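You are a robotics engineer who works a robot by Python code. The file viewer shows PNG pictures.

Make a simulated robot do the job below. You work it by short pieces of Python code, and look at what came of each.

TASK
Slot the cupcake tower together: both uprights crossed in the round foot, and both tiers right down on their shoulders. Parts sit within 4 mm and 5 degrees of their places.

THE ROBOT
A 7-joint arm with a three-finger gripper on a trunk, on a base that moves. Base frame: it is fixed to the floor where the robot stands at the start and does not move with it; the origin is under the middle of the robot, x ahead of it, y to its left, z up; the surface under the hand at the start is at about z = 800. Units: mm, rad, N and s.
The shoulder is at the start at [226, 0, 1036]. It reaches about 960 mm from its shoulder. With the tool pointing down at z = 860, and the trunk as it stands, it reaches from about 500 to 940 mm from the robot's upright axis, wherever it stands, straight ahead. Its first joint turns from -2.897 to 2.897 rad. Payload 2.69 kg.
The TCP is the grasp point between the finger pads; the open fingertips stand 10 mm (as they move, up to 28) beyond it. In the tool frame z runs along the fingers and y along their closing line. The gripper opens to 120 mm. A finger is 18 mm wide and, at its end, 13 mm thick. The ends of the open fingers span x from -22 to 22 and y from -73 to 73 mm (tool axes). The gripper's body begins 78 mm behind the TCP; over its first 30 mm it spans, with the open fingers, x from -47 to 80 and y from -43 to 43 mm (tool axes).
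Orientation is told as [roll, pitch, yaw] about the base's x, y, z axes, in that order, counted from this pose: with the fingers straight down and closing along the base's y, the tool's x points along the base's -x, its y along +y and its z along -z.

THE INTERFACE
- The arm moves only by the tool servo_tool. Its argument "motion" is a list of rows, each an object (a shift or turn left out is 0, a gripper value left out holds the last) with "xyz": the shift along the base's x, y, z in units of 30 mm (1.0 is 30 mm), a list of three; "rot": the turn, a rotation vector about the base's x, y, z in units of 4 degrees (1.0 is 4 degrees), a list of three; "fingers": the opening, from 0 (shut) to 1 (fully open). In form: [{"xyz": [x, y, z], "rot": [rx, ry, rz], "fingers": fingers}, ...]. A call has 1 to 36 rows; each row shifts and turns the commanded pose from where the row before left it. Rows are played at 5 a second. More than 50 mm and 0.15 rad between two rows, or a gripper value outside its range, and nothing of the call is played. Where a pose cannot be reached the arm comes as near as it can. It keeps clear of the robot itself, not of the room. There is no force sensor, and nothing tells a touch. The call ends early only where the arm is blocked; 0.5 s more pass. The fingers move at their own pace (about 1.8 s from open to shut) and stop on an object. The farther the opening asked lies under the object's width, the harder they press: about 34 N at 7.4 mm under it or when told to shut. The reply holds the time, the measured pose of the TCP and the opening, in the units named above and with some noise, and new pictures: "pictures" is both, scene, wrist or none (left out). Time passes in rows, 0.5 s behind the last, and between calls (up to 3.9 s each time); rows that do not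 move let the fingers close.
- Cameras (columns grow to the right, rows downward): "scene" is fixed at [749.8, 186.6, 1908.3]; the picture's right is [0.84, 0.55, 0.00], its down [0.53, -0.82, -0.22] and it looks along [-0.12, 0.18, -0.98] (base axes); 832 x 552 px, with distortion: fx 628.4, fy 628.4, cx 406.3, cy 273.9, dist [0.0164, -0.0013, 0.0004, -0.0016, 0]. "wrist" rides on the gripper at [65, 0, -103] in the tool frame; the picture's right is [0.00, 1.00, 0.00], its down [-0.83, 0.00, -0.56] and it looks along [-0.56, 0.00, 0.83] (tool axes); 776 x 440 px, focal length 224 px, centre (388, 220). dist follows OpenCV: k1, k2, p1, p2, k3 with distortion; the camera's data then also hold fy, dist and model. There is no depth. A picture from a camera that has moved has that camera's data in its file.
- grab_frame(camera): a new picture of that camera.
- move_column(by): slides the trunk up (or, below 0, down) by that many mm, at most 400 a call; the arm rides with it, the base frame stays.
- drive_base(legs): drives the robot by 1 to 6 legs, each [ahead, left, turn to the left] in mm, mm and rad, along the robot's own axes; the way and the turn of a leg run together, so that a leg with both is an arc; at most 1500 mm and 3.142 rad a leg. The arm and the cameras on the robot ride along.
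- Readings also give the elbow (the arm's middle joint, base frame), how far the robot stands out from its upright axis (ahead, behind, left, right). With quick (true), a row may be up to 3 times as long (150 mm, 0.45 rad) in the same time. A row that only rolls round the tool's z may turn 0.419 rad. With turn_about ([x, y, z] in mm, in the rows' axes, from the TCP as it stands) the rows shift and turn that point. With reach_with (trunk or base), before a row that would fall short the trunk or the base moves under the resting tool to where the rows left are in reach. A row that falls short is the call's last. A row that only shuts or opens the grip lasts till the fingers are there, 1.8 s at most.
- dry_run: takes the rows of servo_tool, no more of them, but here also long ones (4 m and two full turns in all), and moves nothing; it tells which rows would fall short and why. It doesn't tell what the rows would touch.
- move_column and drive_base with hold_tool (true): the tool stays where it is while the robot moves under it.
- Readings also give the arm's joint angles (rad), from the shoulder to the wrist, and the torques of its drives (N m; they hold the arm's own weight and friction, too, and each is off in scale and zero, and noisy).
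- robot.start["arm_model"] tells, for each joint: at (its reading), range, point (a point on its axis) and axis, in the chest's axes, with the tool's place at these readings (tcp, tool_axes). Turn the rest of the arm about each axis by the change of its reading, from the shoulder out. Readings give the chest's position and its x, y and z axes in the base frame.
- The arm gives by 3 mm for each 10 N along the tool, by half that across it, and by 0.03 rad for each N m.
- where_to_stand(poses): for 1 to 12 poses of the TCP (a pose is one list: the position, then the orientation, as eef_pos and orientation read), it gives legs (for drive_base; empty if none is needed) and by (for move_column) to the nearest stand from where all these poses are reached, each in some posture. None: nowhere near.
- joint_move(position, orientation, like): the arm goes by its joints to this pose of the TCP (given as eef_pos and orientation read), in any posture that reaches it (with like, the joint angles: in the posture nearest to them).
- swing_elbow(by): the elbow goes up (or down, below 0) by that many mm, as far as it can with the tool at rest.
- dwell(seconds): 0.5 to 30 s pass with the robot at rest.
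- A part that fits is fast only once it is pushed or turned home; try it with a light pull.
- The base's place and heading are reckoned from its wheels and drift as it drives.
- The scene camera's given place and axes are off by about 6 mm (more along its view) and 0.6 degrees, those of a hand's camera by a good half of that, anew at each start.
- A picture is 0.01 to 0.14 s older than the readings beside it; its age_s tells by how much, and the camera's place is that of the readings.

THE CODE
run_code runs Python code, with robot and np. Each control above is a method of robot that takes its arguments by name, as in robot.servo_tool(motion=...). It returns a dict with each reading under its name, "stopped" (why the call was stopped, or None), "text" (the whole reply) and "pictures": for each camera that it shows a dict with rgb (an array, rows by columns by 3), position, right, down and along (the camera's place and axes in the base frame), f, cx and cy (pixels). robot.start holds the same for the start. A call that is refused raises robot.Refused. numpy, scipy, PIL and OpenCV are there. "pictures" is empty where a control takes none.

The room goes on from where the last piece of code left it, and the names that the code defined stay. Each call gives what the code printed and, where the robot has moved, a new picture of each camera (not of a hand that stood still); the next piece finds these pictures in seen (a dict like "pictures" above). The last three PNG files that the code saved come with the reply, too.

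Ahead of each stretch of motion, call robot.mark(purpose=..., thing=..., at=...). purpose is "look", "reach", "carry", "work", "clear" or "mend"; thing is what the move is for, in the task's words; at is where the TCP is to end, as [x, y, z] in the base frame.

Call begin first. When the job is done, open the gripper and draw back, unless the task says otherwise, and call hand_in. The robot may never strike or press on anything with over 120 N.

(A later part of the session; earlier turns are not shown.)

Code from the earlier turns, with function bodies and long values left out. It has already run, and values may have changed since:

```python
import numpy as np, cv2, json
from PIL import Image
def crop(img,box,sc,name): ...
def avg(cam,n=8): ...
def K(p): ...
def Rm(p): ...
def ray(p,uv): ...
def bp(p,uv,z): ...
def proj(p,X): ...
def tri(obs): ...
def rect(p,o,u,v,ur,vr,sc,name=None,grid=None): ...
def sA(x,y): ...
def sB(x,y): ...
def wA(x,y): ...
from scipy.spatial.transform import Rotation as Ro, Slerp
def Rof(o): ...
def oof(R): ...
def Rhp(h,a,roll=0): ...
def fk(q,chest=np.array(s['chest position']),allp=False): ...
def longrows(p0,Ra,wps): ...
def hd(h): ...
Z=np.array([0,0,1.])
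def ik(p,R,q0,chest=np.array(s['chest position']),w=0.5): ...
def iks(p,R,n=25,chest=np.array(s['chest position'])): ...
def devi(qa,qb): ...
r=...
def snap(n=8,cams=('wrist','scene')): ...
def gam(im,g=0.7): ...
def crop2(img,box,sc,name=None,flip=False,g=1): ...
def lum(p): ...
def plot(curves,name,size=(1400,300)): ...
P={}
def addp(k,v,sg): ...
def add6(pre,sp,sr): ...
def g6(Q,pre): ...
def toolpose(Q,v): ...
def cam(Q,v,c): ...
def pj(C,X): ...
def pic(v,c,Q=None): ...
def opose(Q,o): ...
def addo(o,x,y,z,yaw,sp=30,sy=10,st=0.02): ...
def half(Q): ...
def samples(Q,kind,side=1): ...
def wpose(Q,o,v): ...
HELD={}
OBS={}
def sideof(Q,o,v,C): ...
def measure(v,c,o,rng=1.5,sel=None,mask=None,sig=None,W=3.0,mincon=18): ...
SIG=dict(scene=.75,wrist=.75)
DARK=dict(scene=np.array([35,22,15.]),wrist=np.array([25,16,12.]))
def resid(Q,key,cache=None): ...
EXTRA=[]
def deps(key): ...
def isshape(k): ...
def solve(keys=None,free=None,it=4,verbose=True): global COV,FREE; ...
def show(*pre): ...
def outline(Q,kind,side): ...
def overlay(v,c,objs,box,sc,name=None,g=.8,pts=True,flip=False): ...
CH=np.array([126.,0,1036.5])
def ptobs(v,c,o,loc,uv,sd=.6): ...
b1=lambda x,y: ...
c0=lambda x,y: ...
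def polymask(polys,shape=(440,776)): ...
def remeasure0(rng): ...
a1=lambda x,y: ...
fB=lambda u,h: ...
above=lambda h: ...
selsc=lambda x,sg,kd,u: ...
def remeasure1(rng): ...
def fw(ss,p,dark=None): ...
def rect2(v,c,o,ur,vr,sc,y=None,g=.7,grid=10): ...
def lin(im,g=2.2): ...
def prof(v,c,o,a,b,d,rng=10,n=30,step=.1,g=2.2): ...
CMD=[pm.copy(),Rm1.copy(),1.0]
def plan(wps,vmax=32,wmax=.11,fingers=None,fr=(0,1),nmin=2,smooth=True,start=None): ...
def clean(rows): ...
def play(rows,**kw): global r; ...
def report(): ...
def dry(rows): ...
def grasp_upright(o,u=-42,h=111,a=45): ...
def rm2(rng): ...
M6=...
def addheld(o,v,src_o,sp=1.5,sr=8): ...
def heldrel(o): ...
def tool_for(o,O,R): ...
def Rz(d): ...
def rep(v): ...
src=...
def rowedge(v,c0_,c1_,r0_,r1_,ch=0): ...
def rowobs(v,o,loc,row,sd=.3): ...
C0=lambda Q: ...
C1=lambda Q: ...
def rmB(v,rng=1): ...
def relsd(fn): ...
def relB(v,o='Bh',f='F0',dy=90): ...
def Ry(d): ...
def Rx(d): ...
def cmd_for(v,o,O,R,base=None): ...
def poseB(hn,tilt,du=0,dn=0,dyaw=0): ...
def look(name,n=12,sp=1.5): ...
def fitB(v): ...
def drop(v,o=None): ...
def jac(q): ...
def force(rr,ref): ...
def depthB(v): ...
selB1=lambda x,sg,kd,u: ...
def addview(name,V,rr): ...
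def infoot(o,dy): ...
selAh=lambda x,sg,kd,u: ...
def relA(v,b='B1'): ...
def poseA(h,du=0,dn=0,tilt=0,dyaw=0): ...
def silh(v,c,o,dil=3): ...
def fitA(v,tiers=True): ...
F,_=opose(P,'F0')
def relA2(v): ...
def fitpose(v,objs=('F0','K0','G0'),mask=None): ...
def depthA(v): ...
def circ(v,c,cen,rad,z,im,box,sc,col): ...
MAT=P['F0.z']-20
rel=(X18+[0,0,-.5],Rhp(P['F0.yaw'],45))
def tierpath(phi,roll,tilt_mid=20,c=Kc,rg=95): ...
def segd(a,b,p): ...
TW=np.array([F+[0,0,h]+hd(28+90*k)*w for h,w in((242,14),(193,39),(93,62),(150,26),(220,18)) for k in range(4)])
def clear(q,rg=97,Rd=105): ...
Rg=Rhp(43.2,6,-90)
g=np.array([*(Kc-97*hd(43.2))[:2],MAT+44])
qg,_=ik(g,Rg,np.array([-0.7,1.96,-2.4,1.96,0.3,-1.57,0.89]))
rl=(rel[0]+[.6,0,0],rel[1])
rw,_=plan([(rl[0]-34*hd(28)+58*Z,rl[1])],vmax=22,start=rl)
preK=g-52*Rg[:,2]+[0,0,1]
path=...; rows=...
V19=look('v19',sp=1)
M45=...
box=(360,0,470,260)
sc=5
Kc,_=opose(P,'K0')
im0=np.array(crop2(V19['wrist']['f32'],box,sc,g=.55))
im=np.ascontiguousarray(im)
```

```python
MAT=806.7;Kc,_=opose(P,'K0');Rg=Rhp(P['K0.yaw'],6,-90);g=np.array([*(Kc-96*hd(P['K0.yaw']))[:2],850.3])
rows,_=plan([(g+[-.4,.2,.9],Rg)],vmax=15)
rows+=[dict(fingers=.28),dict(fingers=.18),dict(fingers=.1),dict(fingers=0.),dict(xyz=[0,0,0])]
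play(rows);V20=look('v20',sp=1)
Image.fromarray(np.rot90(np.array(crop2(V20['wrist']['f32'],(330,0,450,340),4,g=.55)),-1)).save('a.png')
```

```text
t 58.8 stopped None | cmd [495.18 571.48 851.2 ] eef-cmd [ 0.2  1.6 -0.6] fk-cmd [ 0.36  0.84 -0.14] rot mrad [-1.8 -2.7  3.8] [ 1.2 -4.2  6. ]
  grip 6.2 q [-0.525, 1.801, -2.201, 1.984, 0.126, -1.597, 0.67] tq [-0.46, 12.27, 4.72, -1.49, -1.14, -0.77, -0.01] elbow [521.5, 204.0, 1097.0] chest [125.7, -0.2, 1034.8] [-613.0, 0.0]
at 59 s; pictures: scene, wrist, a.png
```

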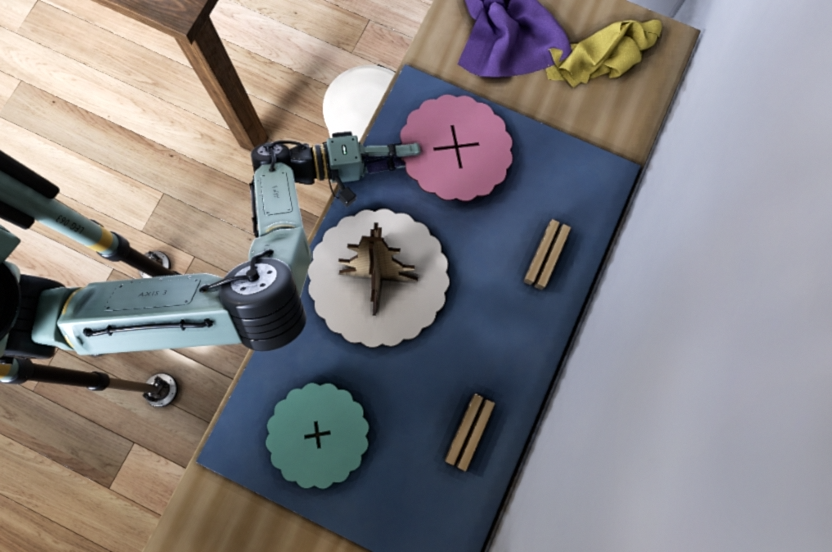

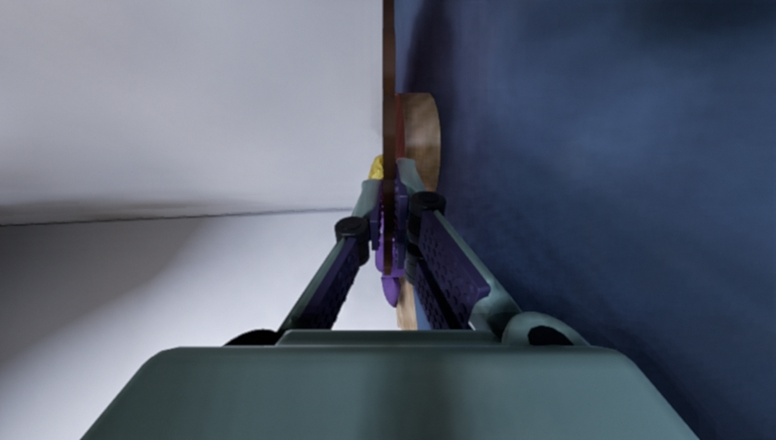

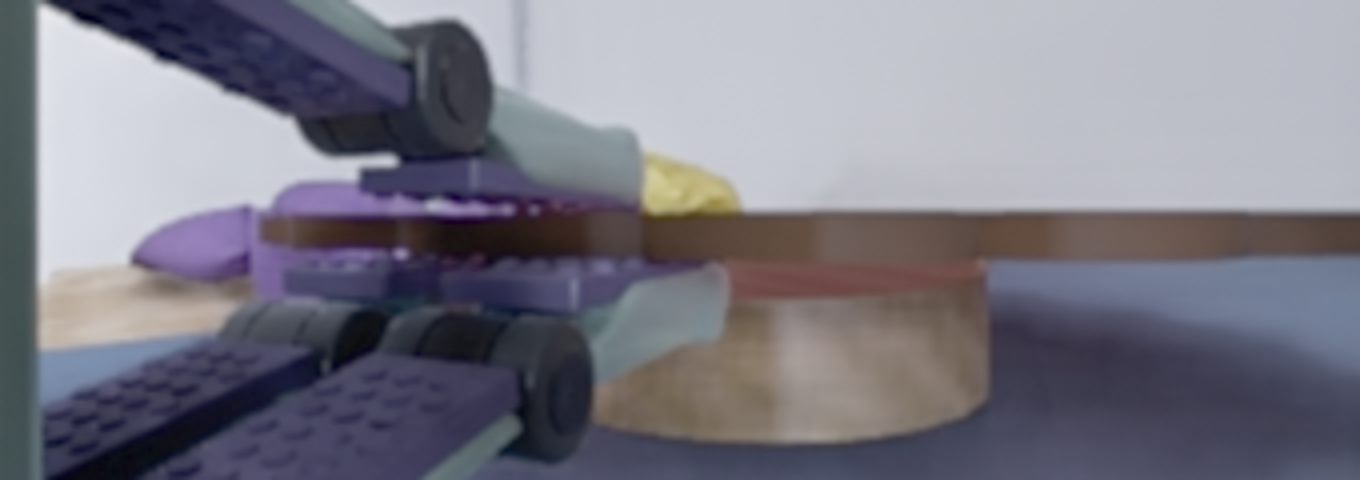

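```python
F,_=opose(P,'F0');pe=F-96*hd(118.2);pe[2]=1125
robot.mark(purpose='carry',thing='pink tier',at=[float(pe[0]),float(pe[1]),922.])
c=CMD[0].copy()
rows,path=plan([(c+[0,0,50],Rhp(43.2,4,-90)),(np.array([500,560,1050]),Rhp(47,3,-90)),(np.array([510,540,1155]),Rhp(55,3,-90))],vmax=28)
dry(rows);play(rows);V21=look('v21',sp=1)
Image.fromarray(np.rot90(np.array(crop2(V21['wrist']['f32'],(330,0,450,340),4,g=.55)),-1)).save('a.png')
```

```text
13 every row is in reach
t 61.8 stopped None | cmd [ 510.  540. 1155.] eef-cmd [ 1.5 -2.  -0.3] fk-cmd [ 2.15 -2.06 -0.22] rot mrad [ 2.1 -3.2 -3.8] [-1.5 -1.4 -1.7]
  grip 6.2 q [-0.01, 1.883, -1.353, 2.169, 0.429, -1.257, -0.014] tq [-0.03, 9.05, 6.44, -2.96, -1.68, -0.01, 0.01] elbow [564.7, 40.6, 1153.1] chest [125.7, -0.1, 1034.6] [-613.0, 0.0]
at 62 s; pictures: scene, wrist, a.png
```

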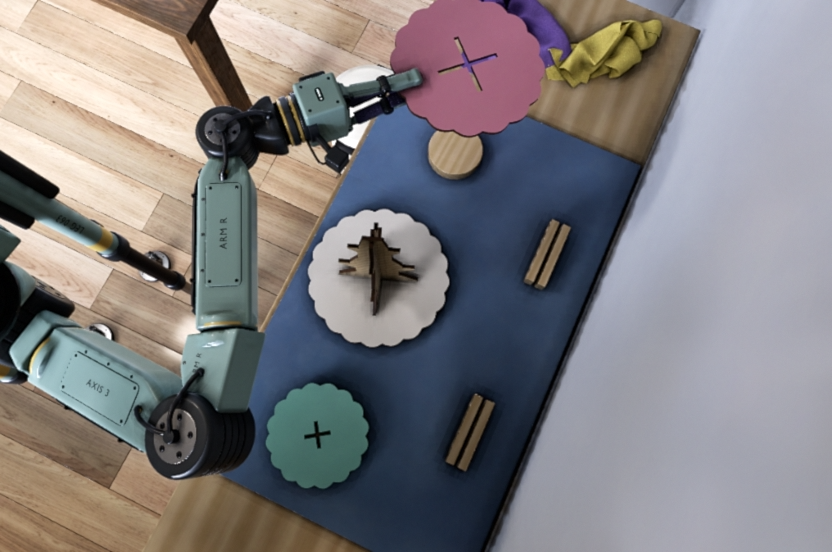

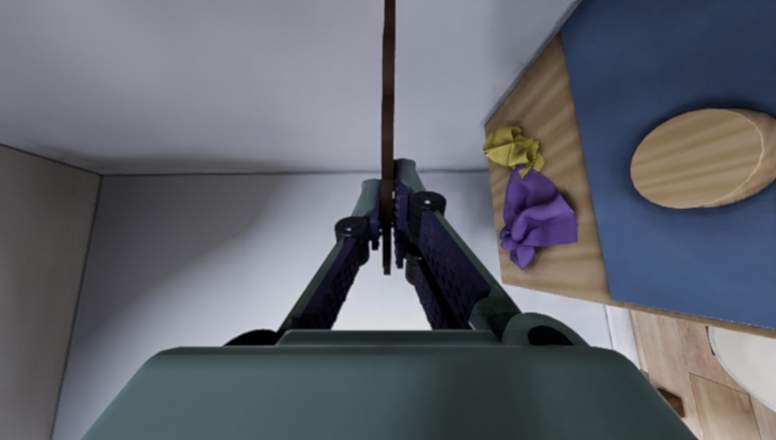

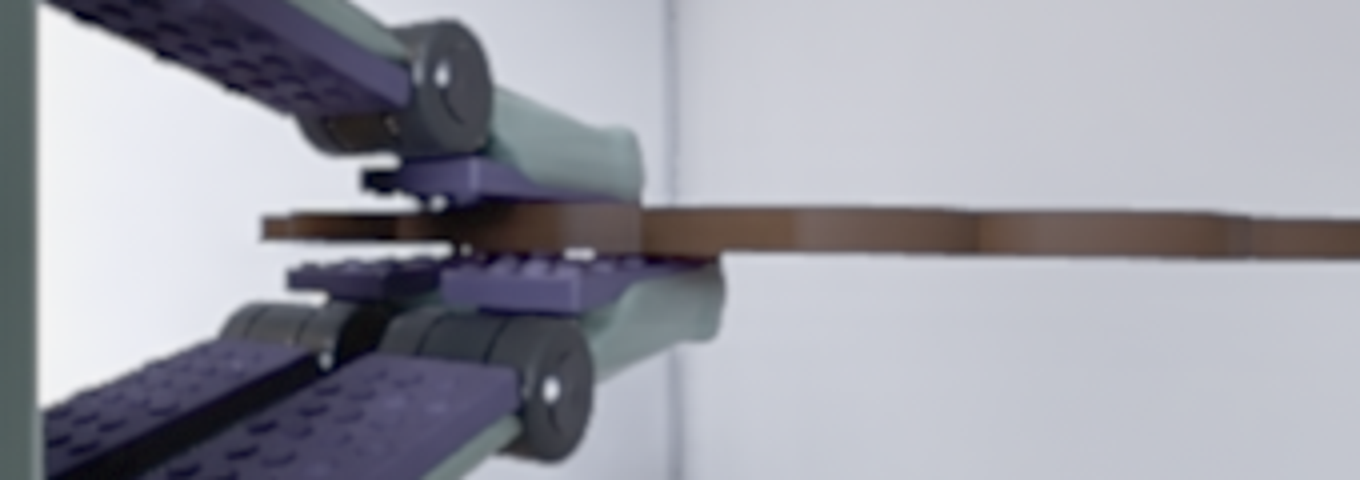

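```python
src=src.replace("N=np.tile(-side*R[:,1],(len(x1),1))","N=np.tile(-side*R[:,1] if o[0] in 'AB' else -R[:,2],(len(x1),1))")
exec(src);SIG.update(scene=.7,wrist=.7);DARK['wrist']=np.array([30,20,16.])
# relax the assumed foot thickness
EXTRA[0]=(lambda Q:np.array([(Q['A0.z']-Q['B0.z'])/.3,(Q['F0.z']-19.7-Q['B0.z'])/1.0]),['A0.z','B0.z','F0.z'])
Rk=np.array([[0,1,0],[0,0,-1],[1,0,0.]]) # disc axes in the tool frame: x along tool z, z up = -tool y
Rk=np.array([[0,0,1.],[-1,0,0],[0,-1,0]]).T
print(np.linalg.det(Rk),Rg@Rk)
HELD['Kh']=(np.array([0,-3+2.,96.]),Rk@Ry(1.5));add6('Kh_',3,30)
def handmask(v,dil=4):
    X,Rt=toolpose(P,v);C=cam(P,v,'scene');m=np.zeros((552,832),np.uint8)
    for (x0,x1,y0,y1,z0,z1) in((-23,23,-26,26,-80,29),(-50,45,-45,45,-290,-70),(40,90,-15,15,-130,-80)):
        pts=np.array([[x,y,z] for x in(x0,x1) for y in(y0,y1) for z in(z0,z1)],float);u=pj(C,X+pts@Rt.T)
        cv2.fillPoly(m,[cv2.convexHull(u.astype(np.int32))],1)
    return cv2.dilate(m,np.ones((2*dil+1,)*2,np.uint8))>0
MD=M6.copy();MD[165:290,360:420]=True
def rmD(v,o,rng):
    measure(v,'scene',o,rng,sel=lambda x,sg,kd,u:kd==0,mask=handmask(v),W=2.2)
    measure(v,'wrist',o,rng,mask=MD,edgeon=True,mincon=10)
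for rng in(4,2.5,1.2,1):
    rmD('v21','Kh',rng);solve(verbose=False,it=2,free=['Kh_','v21_'],keys=[k for k in OBS if k[0]=='v21'])
rep('v21');show('Kh_','v21_');t_,R_=heldrel('Kh');print(t_,np.degrees(Ro.from_matrix(Rk.T@R_).as_rotvec()))
overlay('v21','scene',['Kh'],(380,0,560,150),5,'a.png',g=.7)
qs=np.array(r['joint angles'])
Re=Rhp(118.2,5,-90);qe,e=ik(pe,Re,np.array([0.7,1.8,-1.45,1.7,0.05,1.1,0.1]));print(qe,e,fk(qe,allp=True)[2][3],devi(qs,qe))
for t in np.linspace(0,1,9): print('     ',fk(qs+(qe-qs)*t)[0].round(),clear(qs+(qe-qs)*t))
```

```text
1.0 [[ 0.73 -0.68  0.08]
 [ 0.68  0.73  0.07]
 [-0.1   0.    0.99]]
('v21', 'scene', 'Kh') 53 0.04
('v21', 'wrist', 'Kh') 9 0.06
Kh_ t0=0.47(0.94) r0=1.06(1.22) t1=-0.63(0.63) r1=-6.16(1.36) t2=0.25(0.17) r2=-2.66(1.72)
v21_ t0=-0.07(0.76) r0=0.56(1.45) t1=-0.00(0.84) r1=-0.48(1.02) t2=-1.26(0.36) r2=-0.03(1.50)
[ 0.63 -1.24 96.48] [ 0.06  1.15 -0.15]
[ 0.74  1.77 -1.47  1.7   0.08  1.09  0.13] 5.281188722644338e-05 [ 510.01 -210.48 1112.72] 70.40371735150234
      [ 512.  538. 1156.] {'hand': 112, 'fore': 137, 'elb': 251, 'disc': 165, 'dz': 1145, 'tilt': 3}
      [ 536.  548. 1164.] {'hand': 90, 'fore': 113, 'elb': 278, 'disc': 184, 'dz': 1159, 'tilt': 2}
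      [ 559.  546. 1172.] {'hand': 63, 'fore': 84, 'elb': 306, 'disc': 191, 'dz': 1168, 'tilt': 3}
      [ 580.  531. 1176.] {'hand': 43, 'fore': 66, 'elb': 335, 'disc': 186, 'dz': 1174, 'tilt': 3}
      [ 597.  504. 1176.] {'hand': 40, 'fore': 74, 'elb': 364, 'disc': 165, 'dz': 1175, 'tilt': 3}
      [ 611.  464. 1171.] {'hand': 43, 'fore': 107, 'elb': 394, 'disc': 134, 'dz': 1169, 'tilt': 3}
      [ 621.  412. 1160.] {'hand': 41, 'fore': 157, 'elb': 424, 'disc': 97, 'dz': 1158, 'tilt': 1}
      [ 626.  349. 1144.] {'hand': 53, 'fore': 212, 'elb': 453, 'disc': 74, 'dz': 1136, 'tilt': 2}
      [ 626.  276. 1125.] {'hand': 95, 'fore': 268, 'elb': 482, 'disc': 51, 'dz': 1107, 'tilt': 5}
at 62 s; pictures: a.png
```

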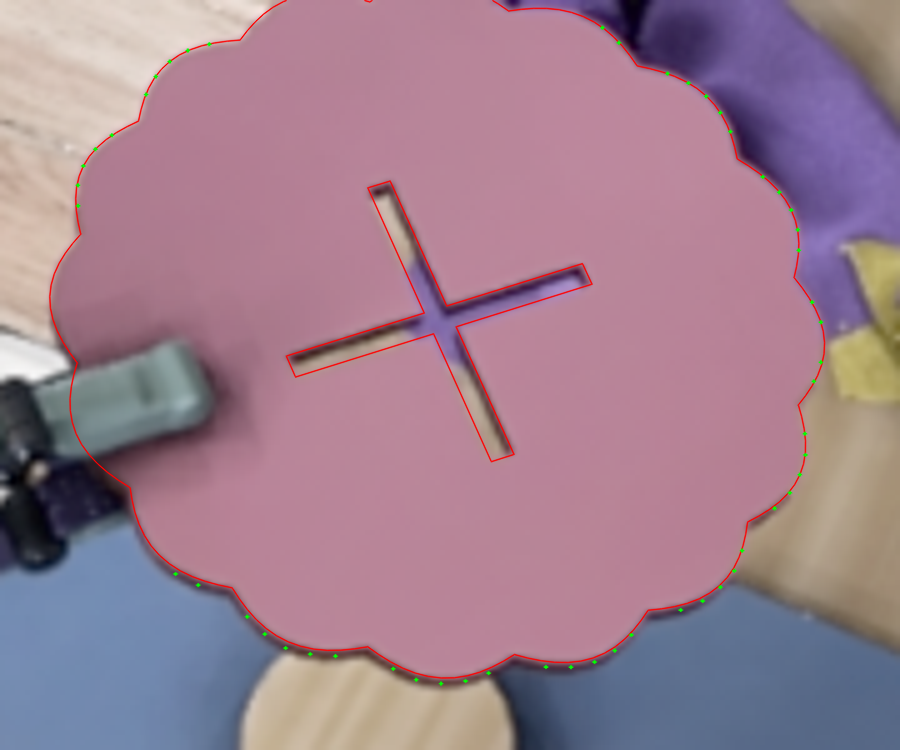

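```python
F,_=opose(P,'F0');yT=P['F0.yaw']+90
pe,Re=tool_for('Kh',np.array([F[0],F[1],1150.]),Rz(yT)@Ry(5));print(pe,oof(Re))
qe,e=ik(pe,Re,np.array([0.7,1.85,-1.45,1.7,0.1,1.1,0.1]));print(qe,e,fk(qe,allp=True)[2][3],devi(qs,qe),[clear(qs+(qe-qs)*t)['hand'] for t in np.linspace(0,1,9)])
try:
    r=robot.joint_move(position=[float(x) for x in pe],orientation=[float(x) for x in oof(Re)],like=[float(x) for x in qe]);CMD[0]=pe.copy();CMD[1]=Re.copy();report()
    V22=look('v22',sp=1)
except robot.Refused as ex: print('refused',ex)
```

```text
[ 625.67  275.6  1155.25] [-1.5   0.   -2.65]
[ 0.73  1.82 -1.45  1.68  0.14  1.1   0.13] 3.919933952872721e-05 [ 507.2  -207.14 1130.41] 72.46604714962606 [112, 91, 67, 50, 51, 57, 59, 71, 110]
t 65.5 stopped None | cmd [ 625.67  275.6  1155.25] eef-cmd [-1.2  1.1 -1. ] fk-cmd [ 0.35 -0.27 -0.18] rot mrad [ 0.4 -2.1 -0.2] [-0.8 -1.8 -1.4]
  grip 6.2 q [0.731, 1.789, -1.422, 1.679, 0.096, 1.101, 0.168] tq [-0.56, 10.63, 6.88, -1.66, 1.52, -0.13, 0.06] elbow [511.9, -207.6, 1118.3] chest [126.9, -0.1, 1035.3] [-613.0, 0.0]
at 65 s; pictures: scene, wrist
```

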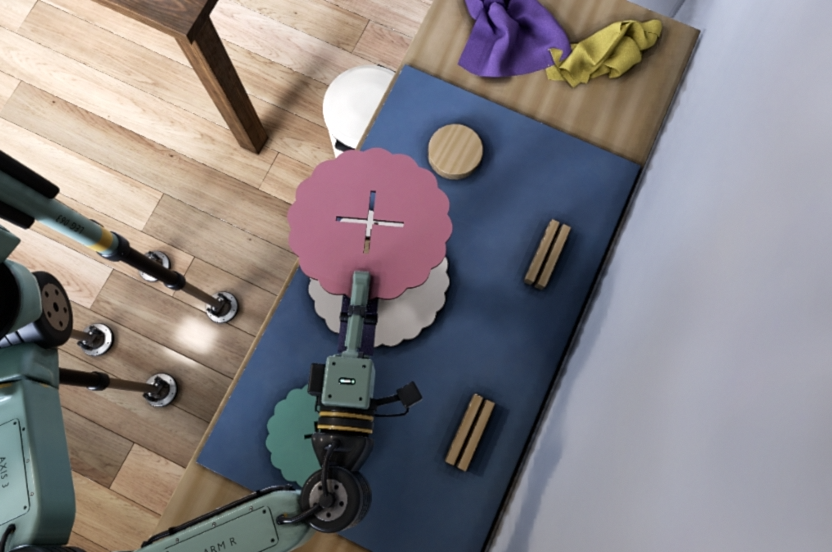

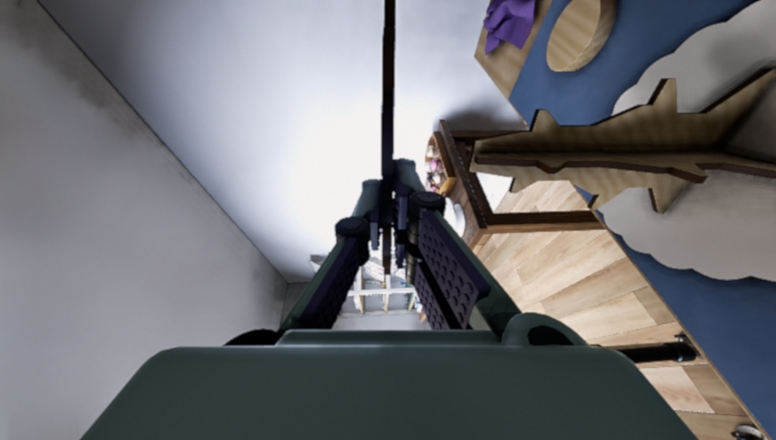

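```python
EXTRA[:]=[e for e in EXTRA if 'B1.' not in e[1]]
def infoot(o,dy):
    def fn(Q):
        O,R=opose(Q,o);F_,RF_=opose(Q,'F0');RF_=RF_@Rz(dy);d=RF_.T@(O-F_)
        return np.array([d[0]/.6,d[1]/.2,(d[2]+13)/1.5,(Q[o+'.yaw']-Q['F0.yaw']-dy)/.15,Q[o+'.b']/.05])
    EXTRA.append((fn,[o+'.','F0.']))
addo('B1',F[0],F[1],F[2]-13,yT,sp=10,sy=3,st=.3);infoot('B1',90)
addo('A1',F[0],F[1],F[2]-13,yT-90,sp=10,sy=3,st=.3);infoot('A1',0)
def lock(Q):
    Oa,Ra_=opose(Q,'A1');Ob,Rb=opose(Q,'B1');top=np.array([0,0,250.]);mid=np.array([0,0,125.])
    return np.array([(Oa+Ra_@top-Ob-Rb@top)@Ra_[:,1]/.2,(Oa+Ra_@mid-Ob-Rb@mid)@Rb[:,1]/.2,(Oa-Ob)@Rb[:,1]/.2,(Oa-Ob)[2]/.15])
EXTRA.append((lock,['A1.','B1.']))
def hidden(v,c,o,other,margin=3.0):
    # samples of o whose line of sight passes through the other upright
    C=cam(P,v,c);O,R=wpose(P,o,v);Oo,Ro_=wpose(P,other,v);poly=outline(P,'A',1)[0][:,[0,2]].astype(np.float32);poly=cv2.convexHull(poly[np.abs(poly[:,0])>4]) if False else np.array([p for p in poly if abs(p[0])>4],np.float32)
    def f(x):
        X=(O+x@R.T-Oo)@Ro_;c_=(C['position']-Oo)@Ro_;out=np.zeros(len(x),bool)
        for y in(-3-margin,0,3+margin):
            t=(y-X[:,1])/(c_[1]-X[:,1]);Y=X+t[:,None]*(c_-X)
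            out|=np.array([tt>0 and tt<1 and cv2.pointPolygonTest(poly,(float(p[0]),float(p[2])),True)>-margin for tt,p in zip(t,Y)])
        return out
    return f
def rmT(v,rng,wmask=None,scene=False):
    if wmask is not None:
        hA=hidden(v,'wrist','A1','B1',2)
        measure(v,'wrist','A1',rng,mask=wmask,mincon=14,W=2.2,sel=lambda x,sg,kd,u:(x[:,2]>22)&(np.abs(sg)<20)&~hA(x))
        measure(v,'wrist','B1',rng,mask=wmask,mincon=12,W=2.2,sel=lambda x,sg,kd,u:(x[:,2]>22)&(sg<0)&(sg>-20),edgeon=True)
        measure(v,'wrist','F0',rng,mask=wmask|silh(v,'wrist','A1',4)|silh(v,'wrist','B1',4),mincon=14,sel=lambda x,sg,kd,u:kd==0)
    if scene:
        hA=hidden(v,'scene','A1','B1',2);hB=hidden(v,'scene','B1','A1',2)
        measure(v,'scene','A1',rng,W=2,sel=lambda x,sg,kd,u:(x[:,2]>22)&(np.abs(sg)<20)&~hA(x))
        measure(v,'scene','B1',rng,W=1.6,sel=lambda x,sg,kd,u:(x[:,2]>22)&np.isin(np.abs(sg),(2,6,11,12))&~hB(x))
        measure(v,'scene','F0',rng,sel=lambda x,sg,kd,u:kd==0,mask=ARMM)
ARMM=None
MK=M6.copy();MK[:290,378:400]=True
for rng in(3,1.5,1,1):
    rmT('v22',rng,MK);rmD('v22','Kh',rng)
    if rng<3: rmT('v21',rng,scene=True)
    solve(verbose=False,it=2,free=['v22_'] if rng==3 else None)
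rep('v21');rep('v22');show('A1.','B1.','F0.','Kh_','v22_','sc_','wm_','eb_','U.')
def relD(v,o):
    def fn(Q):
        O,R=wpose(Q,o,v);Oa,Ra_=opose(Q,'A1');Ob,Rb=opose(Q,'B1');F_,RF_=opose(Q,'F0');RF_=Rz(Q['F0.yaw']+90);h=np.array([0,0,Q['U.h9']])
        a=RF_.T@(Oa+Ra_@h-F_);b=RF_.T@(Ob+Rb@h-F_);tip=np.array([a[0],b[1],(a[2]+b[2])/2])
        return np.r_[tip,RF_.T@(O-6*R[:,2]-F_)-tip,np.degrees(Ro.from_matrix(RF_.T@R).as_rotvec())]
    v0,sd=relsd(fn);print('tip',v0[:3].round(2),'| underside centre - tip',v0[3:6].round(2),'rot',v0[6:].round(2),'| sd',sd.round(2));return v0
relD('v22','Kh');print(toolpose(P,'v22')[0]-CMD[0])
Image.fromarray(np.rot90(overlay('v22','wrist',['A1','B1','F0'],(450,0,776,300),4,g=.6),-1)).save('a.png')
overlay('v21','scene',['A1','B1'],(330,212,425,322),9,'b.png',g=.7);
```

```text
('v21', 'scene', 'Kh') 53 0.05
('v21', 'wrist', 'Kh') 9 0.07
('v21', 'scene', 'A1') 101 0.15
('v21', 'scene', 'B1') 31 0.1
('v21', 'scene', 'F0') 100 0.05
('v22', 'wrist', 'A1') 107 0.12
('v22', 'wrist', 'B1') 40 0.09
('v22', 'wrist', 'F0') 35 0.05
('v22', 'scene', 'Kh') 71 0.06
('v22', 'wrist', 'Kh') 9 0.05
A1. x=580.62(0.32) y=361.07(0.39) z=813.29(0.48) yaw=28.09(0.05) a=-0.03(0.03) b=0.05(0.02)
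B1. x=580.75(0.33) y=360.78(0.40) z=813.10(0.49) yaw=117.92(0.07) a=-0.07(0.02) b=0.05(0.04)
F0. x=580.53(0.31) y=360.66(0.38) z=825.67(0.44) yaw=28.17(0.04) a=0.02(0.01) b=-0.00(0.01)
Kh_ t0=1.01(0.47) r0=1.34(0.80) t1=-1.82(0.34) r1=-5.52(0.80) t2=0.11(0.36) r2=-3.69(0.90)
v22_ t0=0.76(0.46) r0=1.22(0.54) t1=-0.60(0.43) r1=-0.47(0.70) t2=-0.22(0.43) r2=0.59(0.72)
sc_ t0=-0.94(0.41) r0=-1.01(0.48) t1=-0.04(0.46) r1=-2.99(0.59) t2=-0.21(1.22) r2=7.35(0.63) f=-2.30(0.57) x=-0.44(0.33) y=-0.64(0.29)
wm_ t0=0.39(0.33) r0=-5.88(0.45) t1=-0.20(0.37) r1=-4.88(0.64) t2=-1.18(0.46) r2=3.34(0.38)
eb_ scene=0.00(0.01) wrist=0.10(0.01)
U. w0=69.48(0.09) h0=18.53(0.19) w1=35.96(0.05) h1=50.39(0.21) h2=78.13(0.21) w2=61.74(0.09) h4=106.15(0.21) d=5.98(0.09) w3=41.97(0.32) w4=25.84(0.04) h5=150.19(0.27) h6=182.09(0.28) w5=38.65(0.07) h8=205.96(0.28) w6=21.29(0.14) w7=13.93(0.04) h9=254.80(0.31) hsB=127.99(0.65) hsA=128.82(0.43) t=6.00(0.01) ws=6.60(0.01) hn=8.45(0.71)
tip [  0.47   0.07 242.32] | underside centre - tip [-0.86 -1.49 74.29] rot [-0.14  5.05 -0.05] | sd [0.09 0.08 0.27 0.07 0.06 0.16 0.04 0.05 0.04]
[ 0.4  -0.29 -1.53]
at 65 s; pictures: a.png, b.png
```

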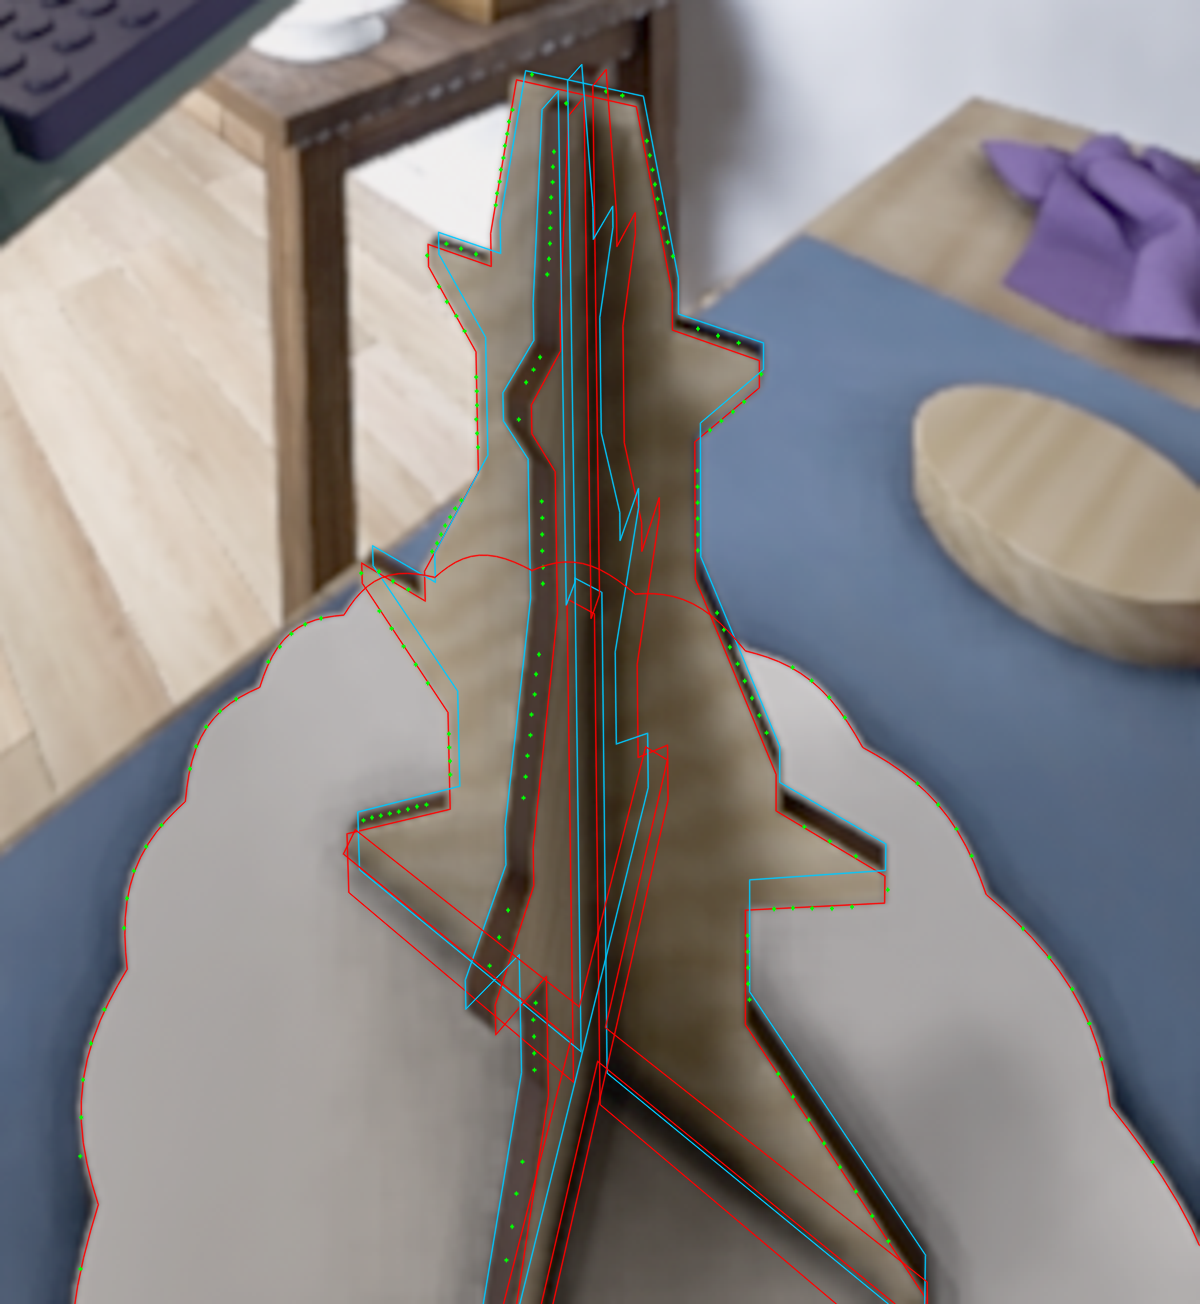

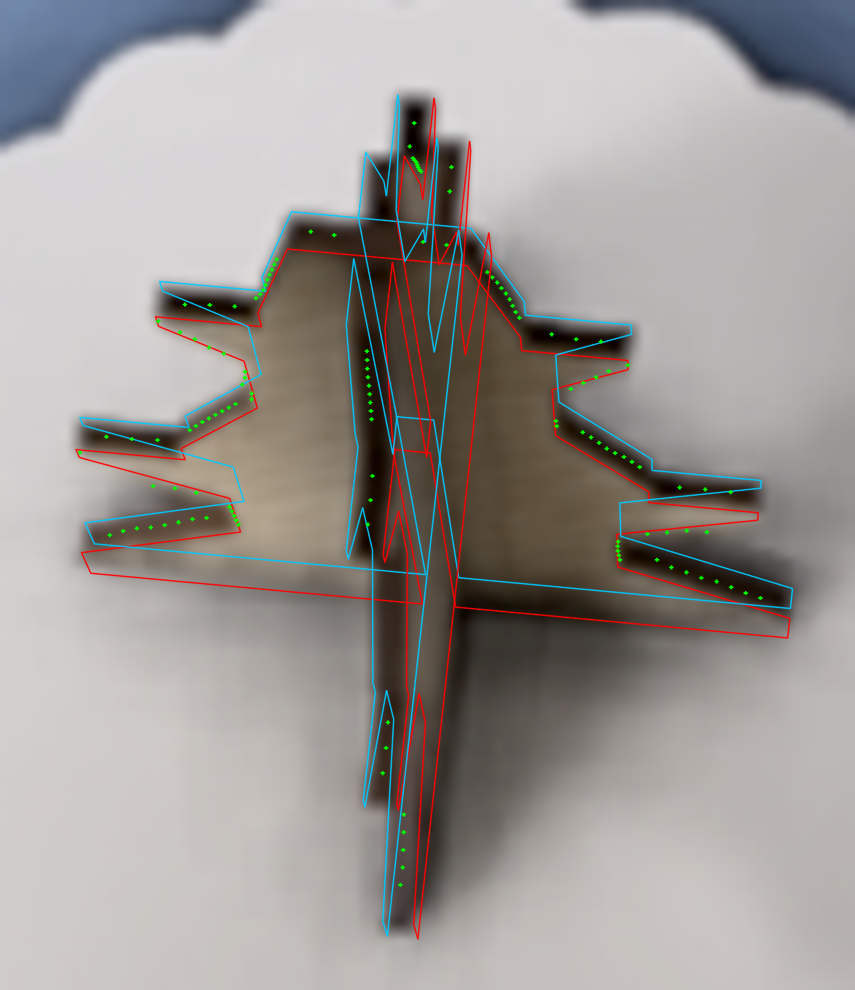

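```python
def tipframe():
    F_,_=opose(P,'F0');RT=Rz(P['F0.yaw']+90);Oa,Ra_=opose(P,'A1');Ob,Rb=opose(P,'B1');h=np.array([0,0,P['U.h9']])
    a=RT.T@(Oa+Ra_@h-F_);b=RT.T@(Ob+Rb@h-F_);return F_+RT@[a[0],b[1],(a[2]+b[2])/2],RT
TIP,RT=tipframe()
def poseD(h,dx=0,dy=0,tilt=0,roll=None):
    R=RT@Ry(tilt)@Rx(-(tilt if roll is None else roll));return TIP+RT@[dx,dy,h]+6*R[:,2],R
t1=cmd_for('v22','Kh',*poseD(5,1.3,1.3,6));t0=cmd_for('v22','Kh',*poseD(14,1.3,1.3,6))
rows,_=plan([t0,t1],vmax=14,wmax=.03);rows.append(dict(xyz=[0,0,0]));dry(rows);play(rows);V23=look('v23',sp=1)
def fitD(v,o,tower=True):
    for rng in(3,1.5,1,1):
        if tower: rmT(v,rng,MK)
        rmD(v,o,rng);solve(verbose=False,it=2,free=[v+'_'] if rng==3 else None)
    rep(v);x=relD(v,o);print('true-cmd',toolpose(P,v)[0]-CMD[0]);return x
fitD('v23','Kh');show('Kh_')
Image.fromarray(np.rot90(overlay('v23','wrist',['A1','B1','F0'],(360,0,776,300),3.5,g=.6),-1)).save('a.png')
Image.fromarray(np.hstack([np.array(crop2(V23['scene']['f32'],(340,205,410,275),12,g=.7)),overlay('v23','scene',['A1','B1','Kh'],(340,205,410,275),12,g=.7)])).save('b.png')
```

```text
8 every row is in reach
t 67.2 stopped None | cmd [ 621.93  276.26 1087.39] eef-cmd [1.  0.3 1.3] fk-cmd [ 0.52 -0.44  0.56] rot mrad [2.4 0.1 0.4] [ 0.8 -1.3  0.9]
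  grip 6.2 q [0.74, 1.676, -1.48, 1.74, -0.014, 1.07, 0.023] tq [-0.5, 11.04, 6.63, -0.8, 1.39, -0.2, 0.06] elbow [514.8, -217.5, 1079.0] chest [126.7, -0.2, 1035.3] [-613.0, 0.0]
('v23', 'wrist', 'A1') 97 0.09
('v23', 'wrist', 'B1') 44 0.1
('v23', 'wrist', 'F0') 47 0.05
('v23', 'scene', 'Kh') 72 0.05
('v23', 'wrist', 'Kh') 9 0.05
tip [  0.48   0.03 242.28] | underside centre - tip [1.24 1.58 6.22] rot [-5.93  5.87  0.35] | sd [0.09 0.08 0.25 0.06 0.06 0.1  0.03 0.04 0.03]
true-cmd [ 0.4  -0.42 -0.48]
Kh_ t0=1.08(0.43) r0=1.11(0.69) t1=-1.73(0.30) r1=-5.30(0.68) t2=0.07(0.34) r2=-3.68(0.70)
at 67 s; pictures: scene, wrist, a.png, b.png
```

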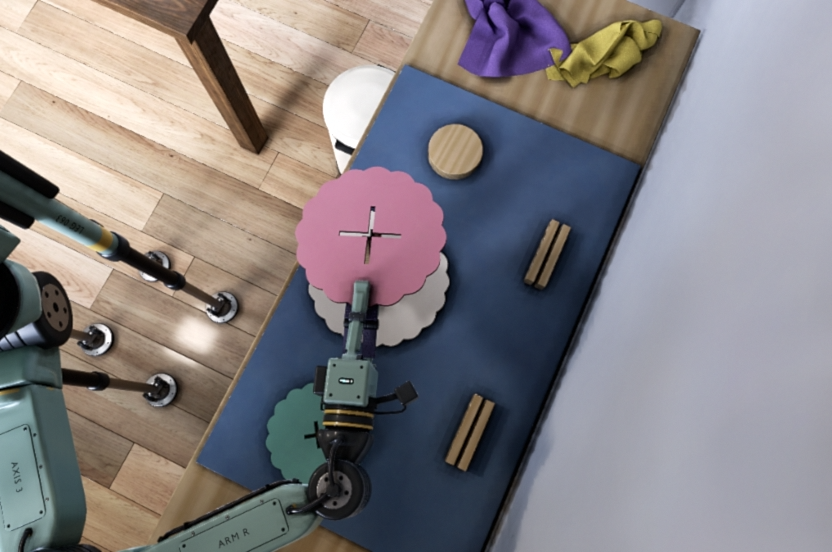

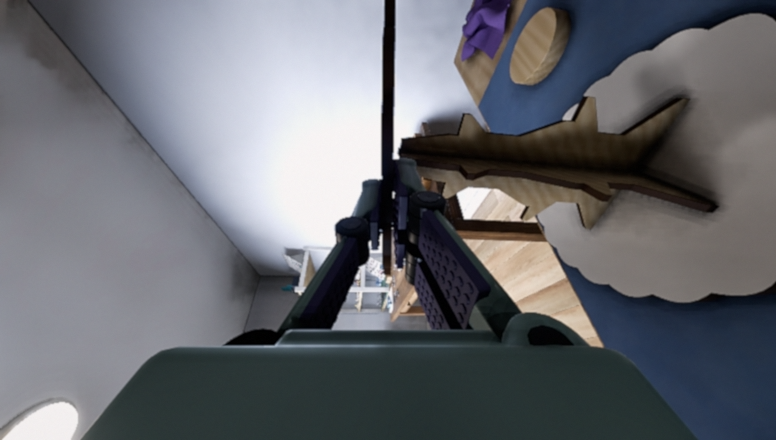

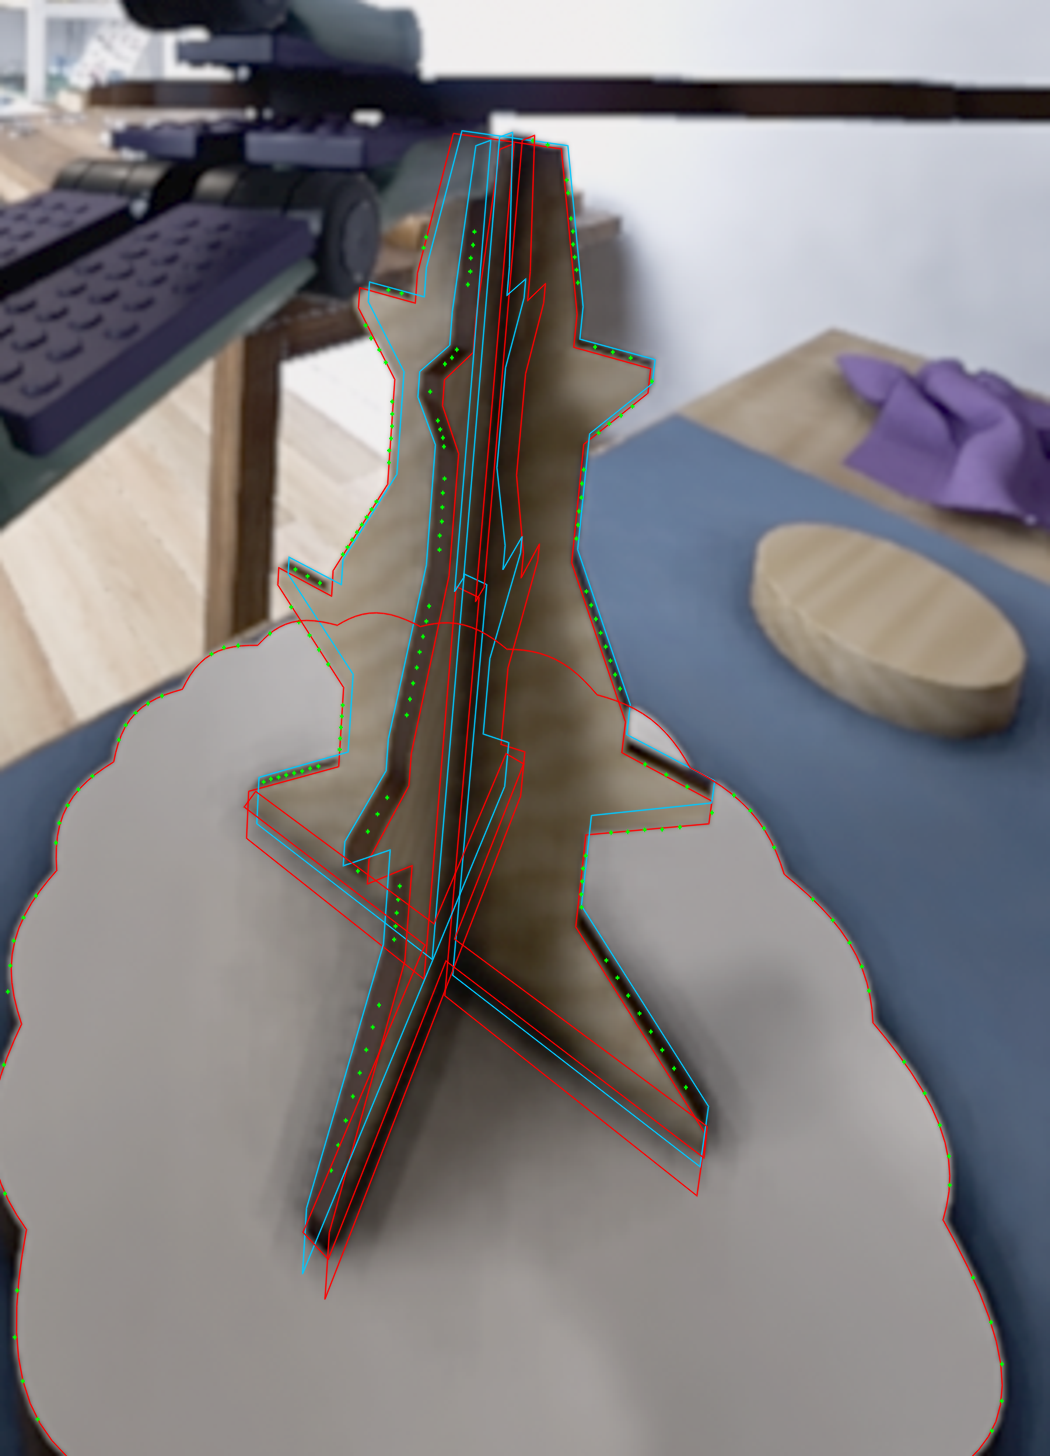

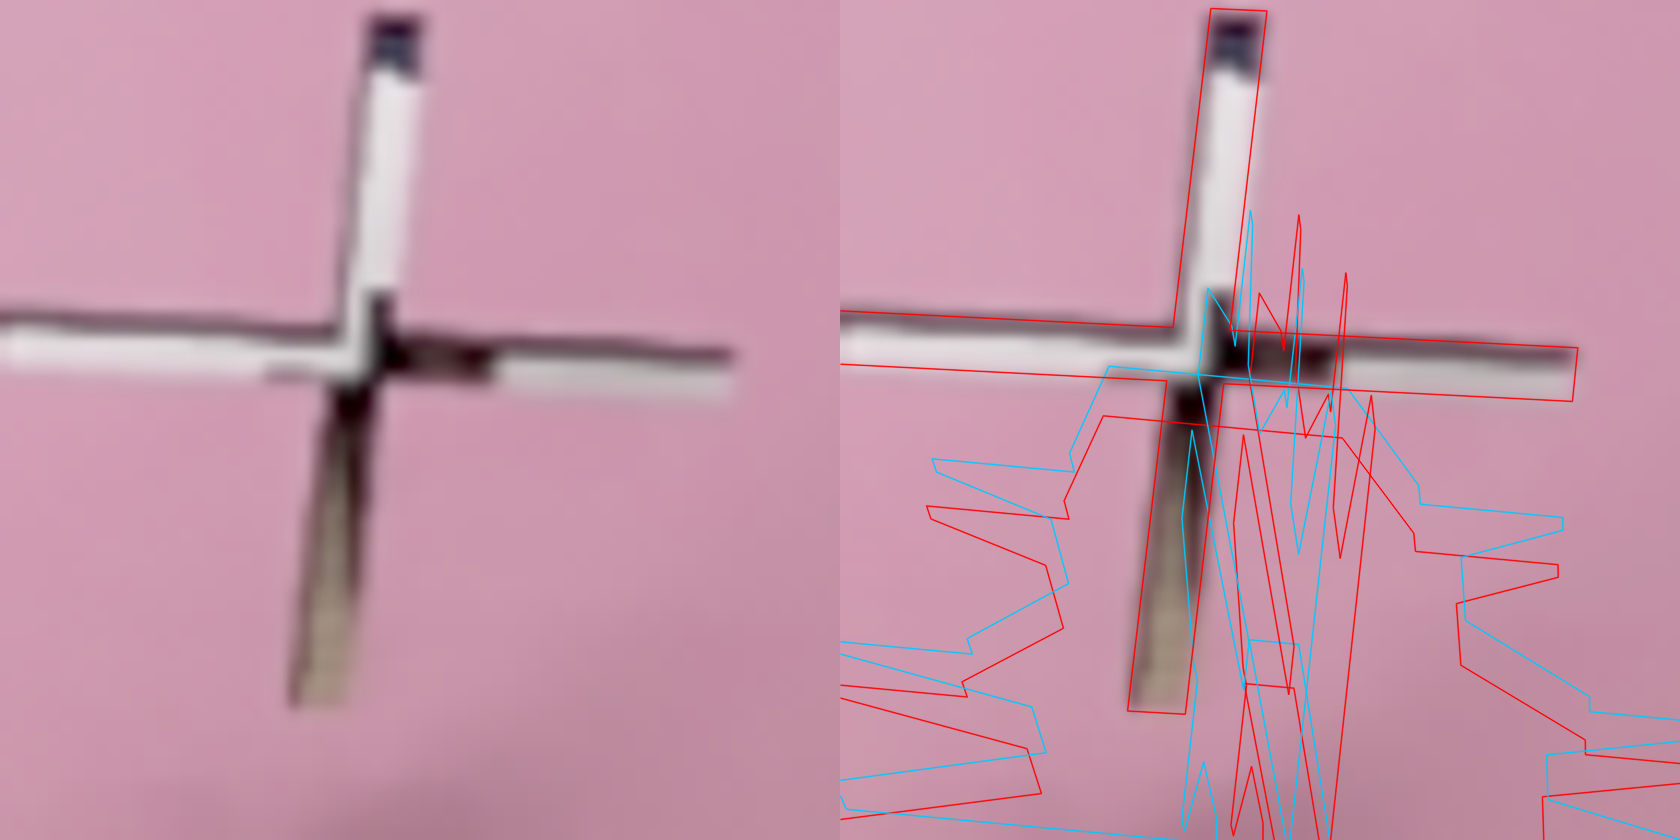

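```python
TIP,RT=tipframe()
def poseD(h,dx=0,dy=0,tilt=0):
    R=RT@Ro.from_rotvec(np.radians([-tilt,tilt,0])).as_matrix();return TIP+RT@[dx,dy,h]+6*R[:,2],R
HOOK=((3.6,1.3,1.3,6),(1.6,1.3,1.3,6),(.5,1.0,1.0,6),(0,.5,.5,6),(-.4,-.1,-.1,6),(-.8,-.7,-.7,5.9),(-1.4,-1.0,-1.0,5.5),(-2.3,-.7,-.7,4.6),(-3.4,-.3,-.3,3.4))
robot.mark(purpose='work',thing='pink tier, onto the tower',at=list(map(float,cmd_for('v23','Kh',*poseD(-148.6))[0])))
rows=longrows(CMD[0],CMD[1],[cmd_for('v23','Kh',*poseD(*a)) for a in HOOK]);play(rows);V24=look('v24',sp=1)
def fitfree(v,o,new):
    # tool pose from the foot alone, tier and tower each free
    for rng in(3,1.5,1):
        measure(v,'wrist','F0',rng,mask=MK|silh(v,'wrist','A1',6)|silh(v,'wrist','B1',6),mincon=14,sel=lambda x,sg,kd,u:kd==0)
        solve(verbose=False,it=2,free=[v+'_'],keys=[k for k in OBS if k[0]==v])
    HELD[new]=heldrel(o);add6(new+'_',2,30)
    for rng in(3,1.5,1):
        rmD(v,new,rng);solve(verbose=False,it=2,free=[v+'_',new+'_'],keys=[k for k in OBS if k[0]==v])
    rep(v);show(new+'_');x=relD(v,new);print('true-cmd',toolpose(P,v)[0]-CMD[0]);return x
fitfree('v24','Kh','Kh24')
Image.fromarray(np.rot90(overlay('v24','wrist',['A1','B1'],(350,0,600,300),4,g=.6),-1)).save('a.png')
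Image.fromarray(np.hstack([np.array(crop2(V24['scene']['f32'],(340,205,410,275),12,g=.7)),overlay('v24','scene',['A1','B1','Kh24'],(340,205,410,275),12,g=.7)])).save('b.png')
```

```text
t 69.4 stopped None | cmd [ 624.42  275.33 1073.67] eef-cmd [-0.3 -1.   2.2] fk-cmd [ 0.15 -0.8   0.16] rot mrad [13.8  9.4 -2.7] [12.4  8.9 -1.5]
  grip 6.2 q [0.745, 1.62, -1.503, 1.749, 0.0, 1.058, 0.023] tq [0.05, 10.82, 4.92, -0.77, 0.37, 0.02, -0.05] elbow [514.2, -219.0, 1057.4] chest [126.6, -0.3, 1035.4] [-613.0, 0.0]
('v24', 'wrist', 'F0') 37 0.04
('v24', 'scene', 'Kh24') 71 0.05
('v24', 'wrist', 'Kh24') 9 0.03
Kh24_ t0=0.12(0.19) r0=-0.97(0.77) t1=0.54(0.16) r1=-40.34(0.78) t2=2.91(0.09) r2=5.88(0.96)
tip [  0.48   0.03 242.28] | underside centre - tip [-0.25  1.07  1.04] rot [-3.33  0.22  0.31] | sd [0.   0.   0.   0.05 0.03 0.1  0.05 0.05 0.05]
true-cmd [-0.02 -1.28 -0.38]
at 69 s; pictures: scene, wrist, a.png, b.png
```

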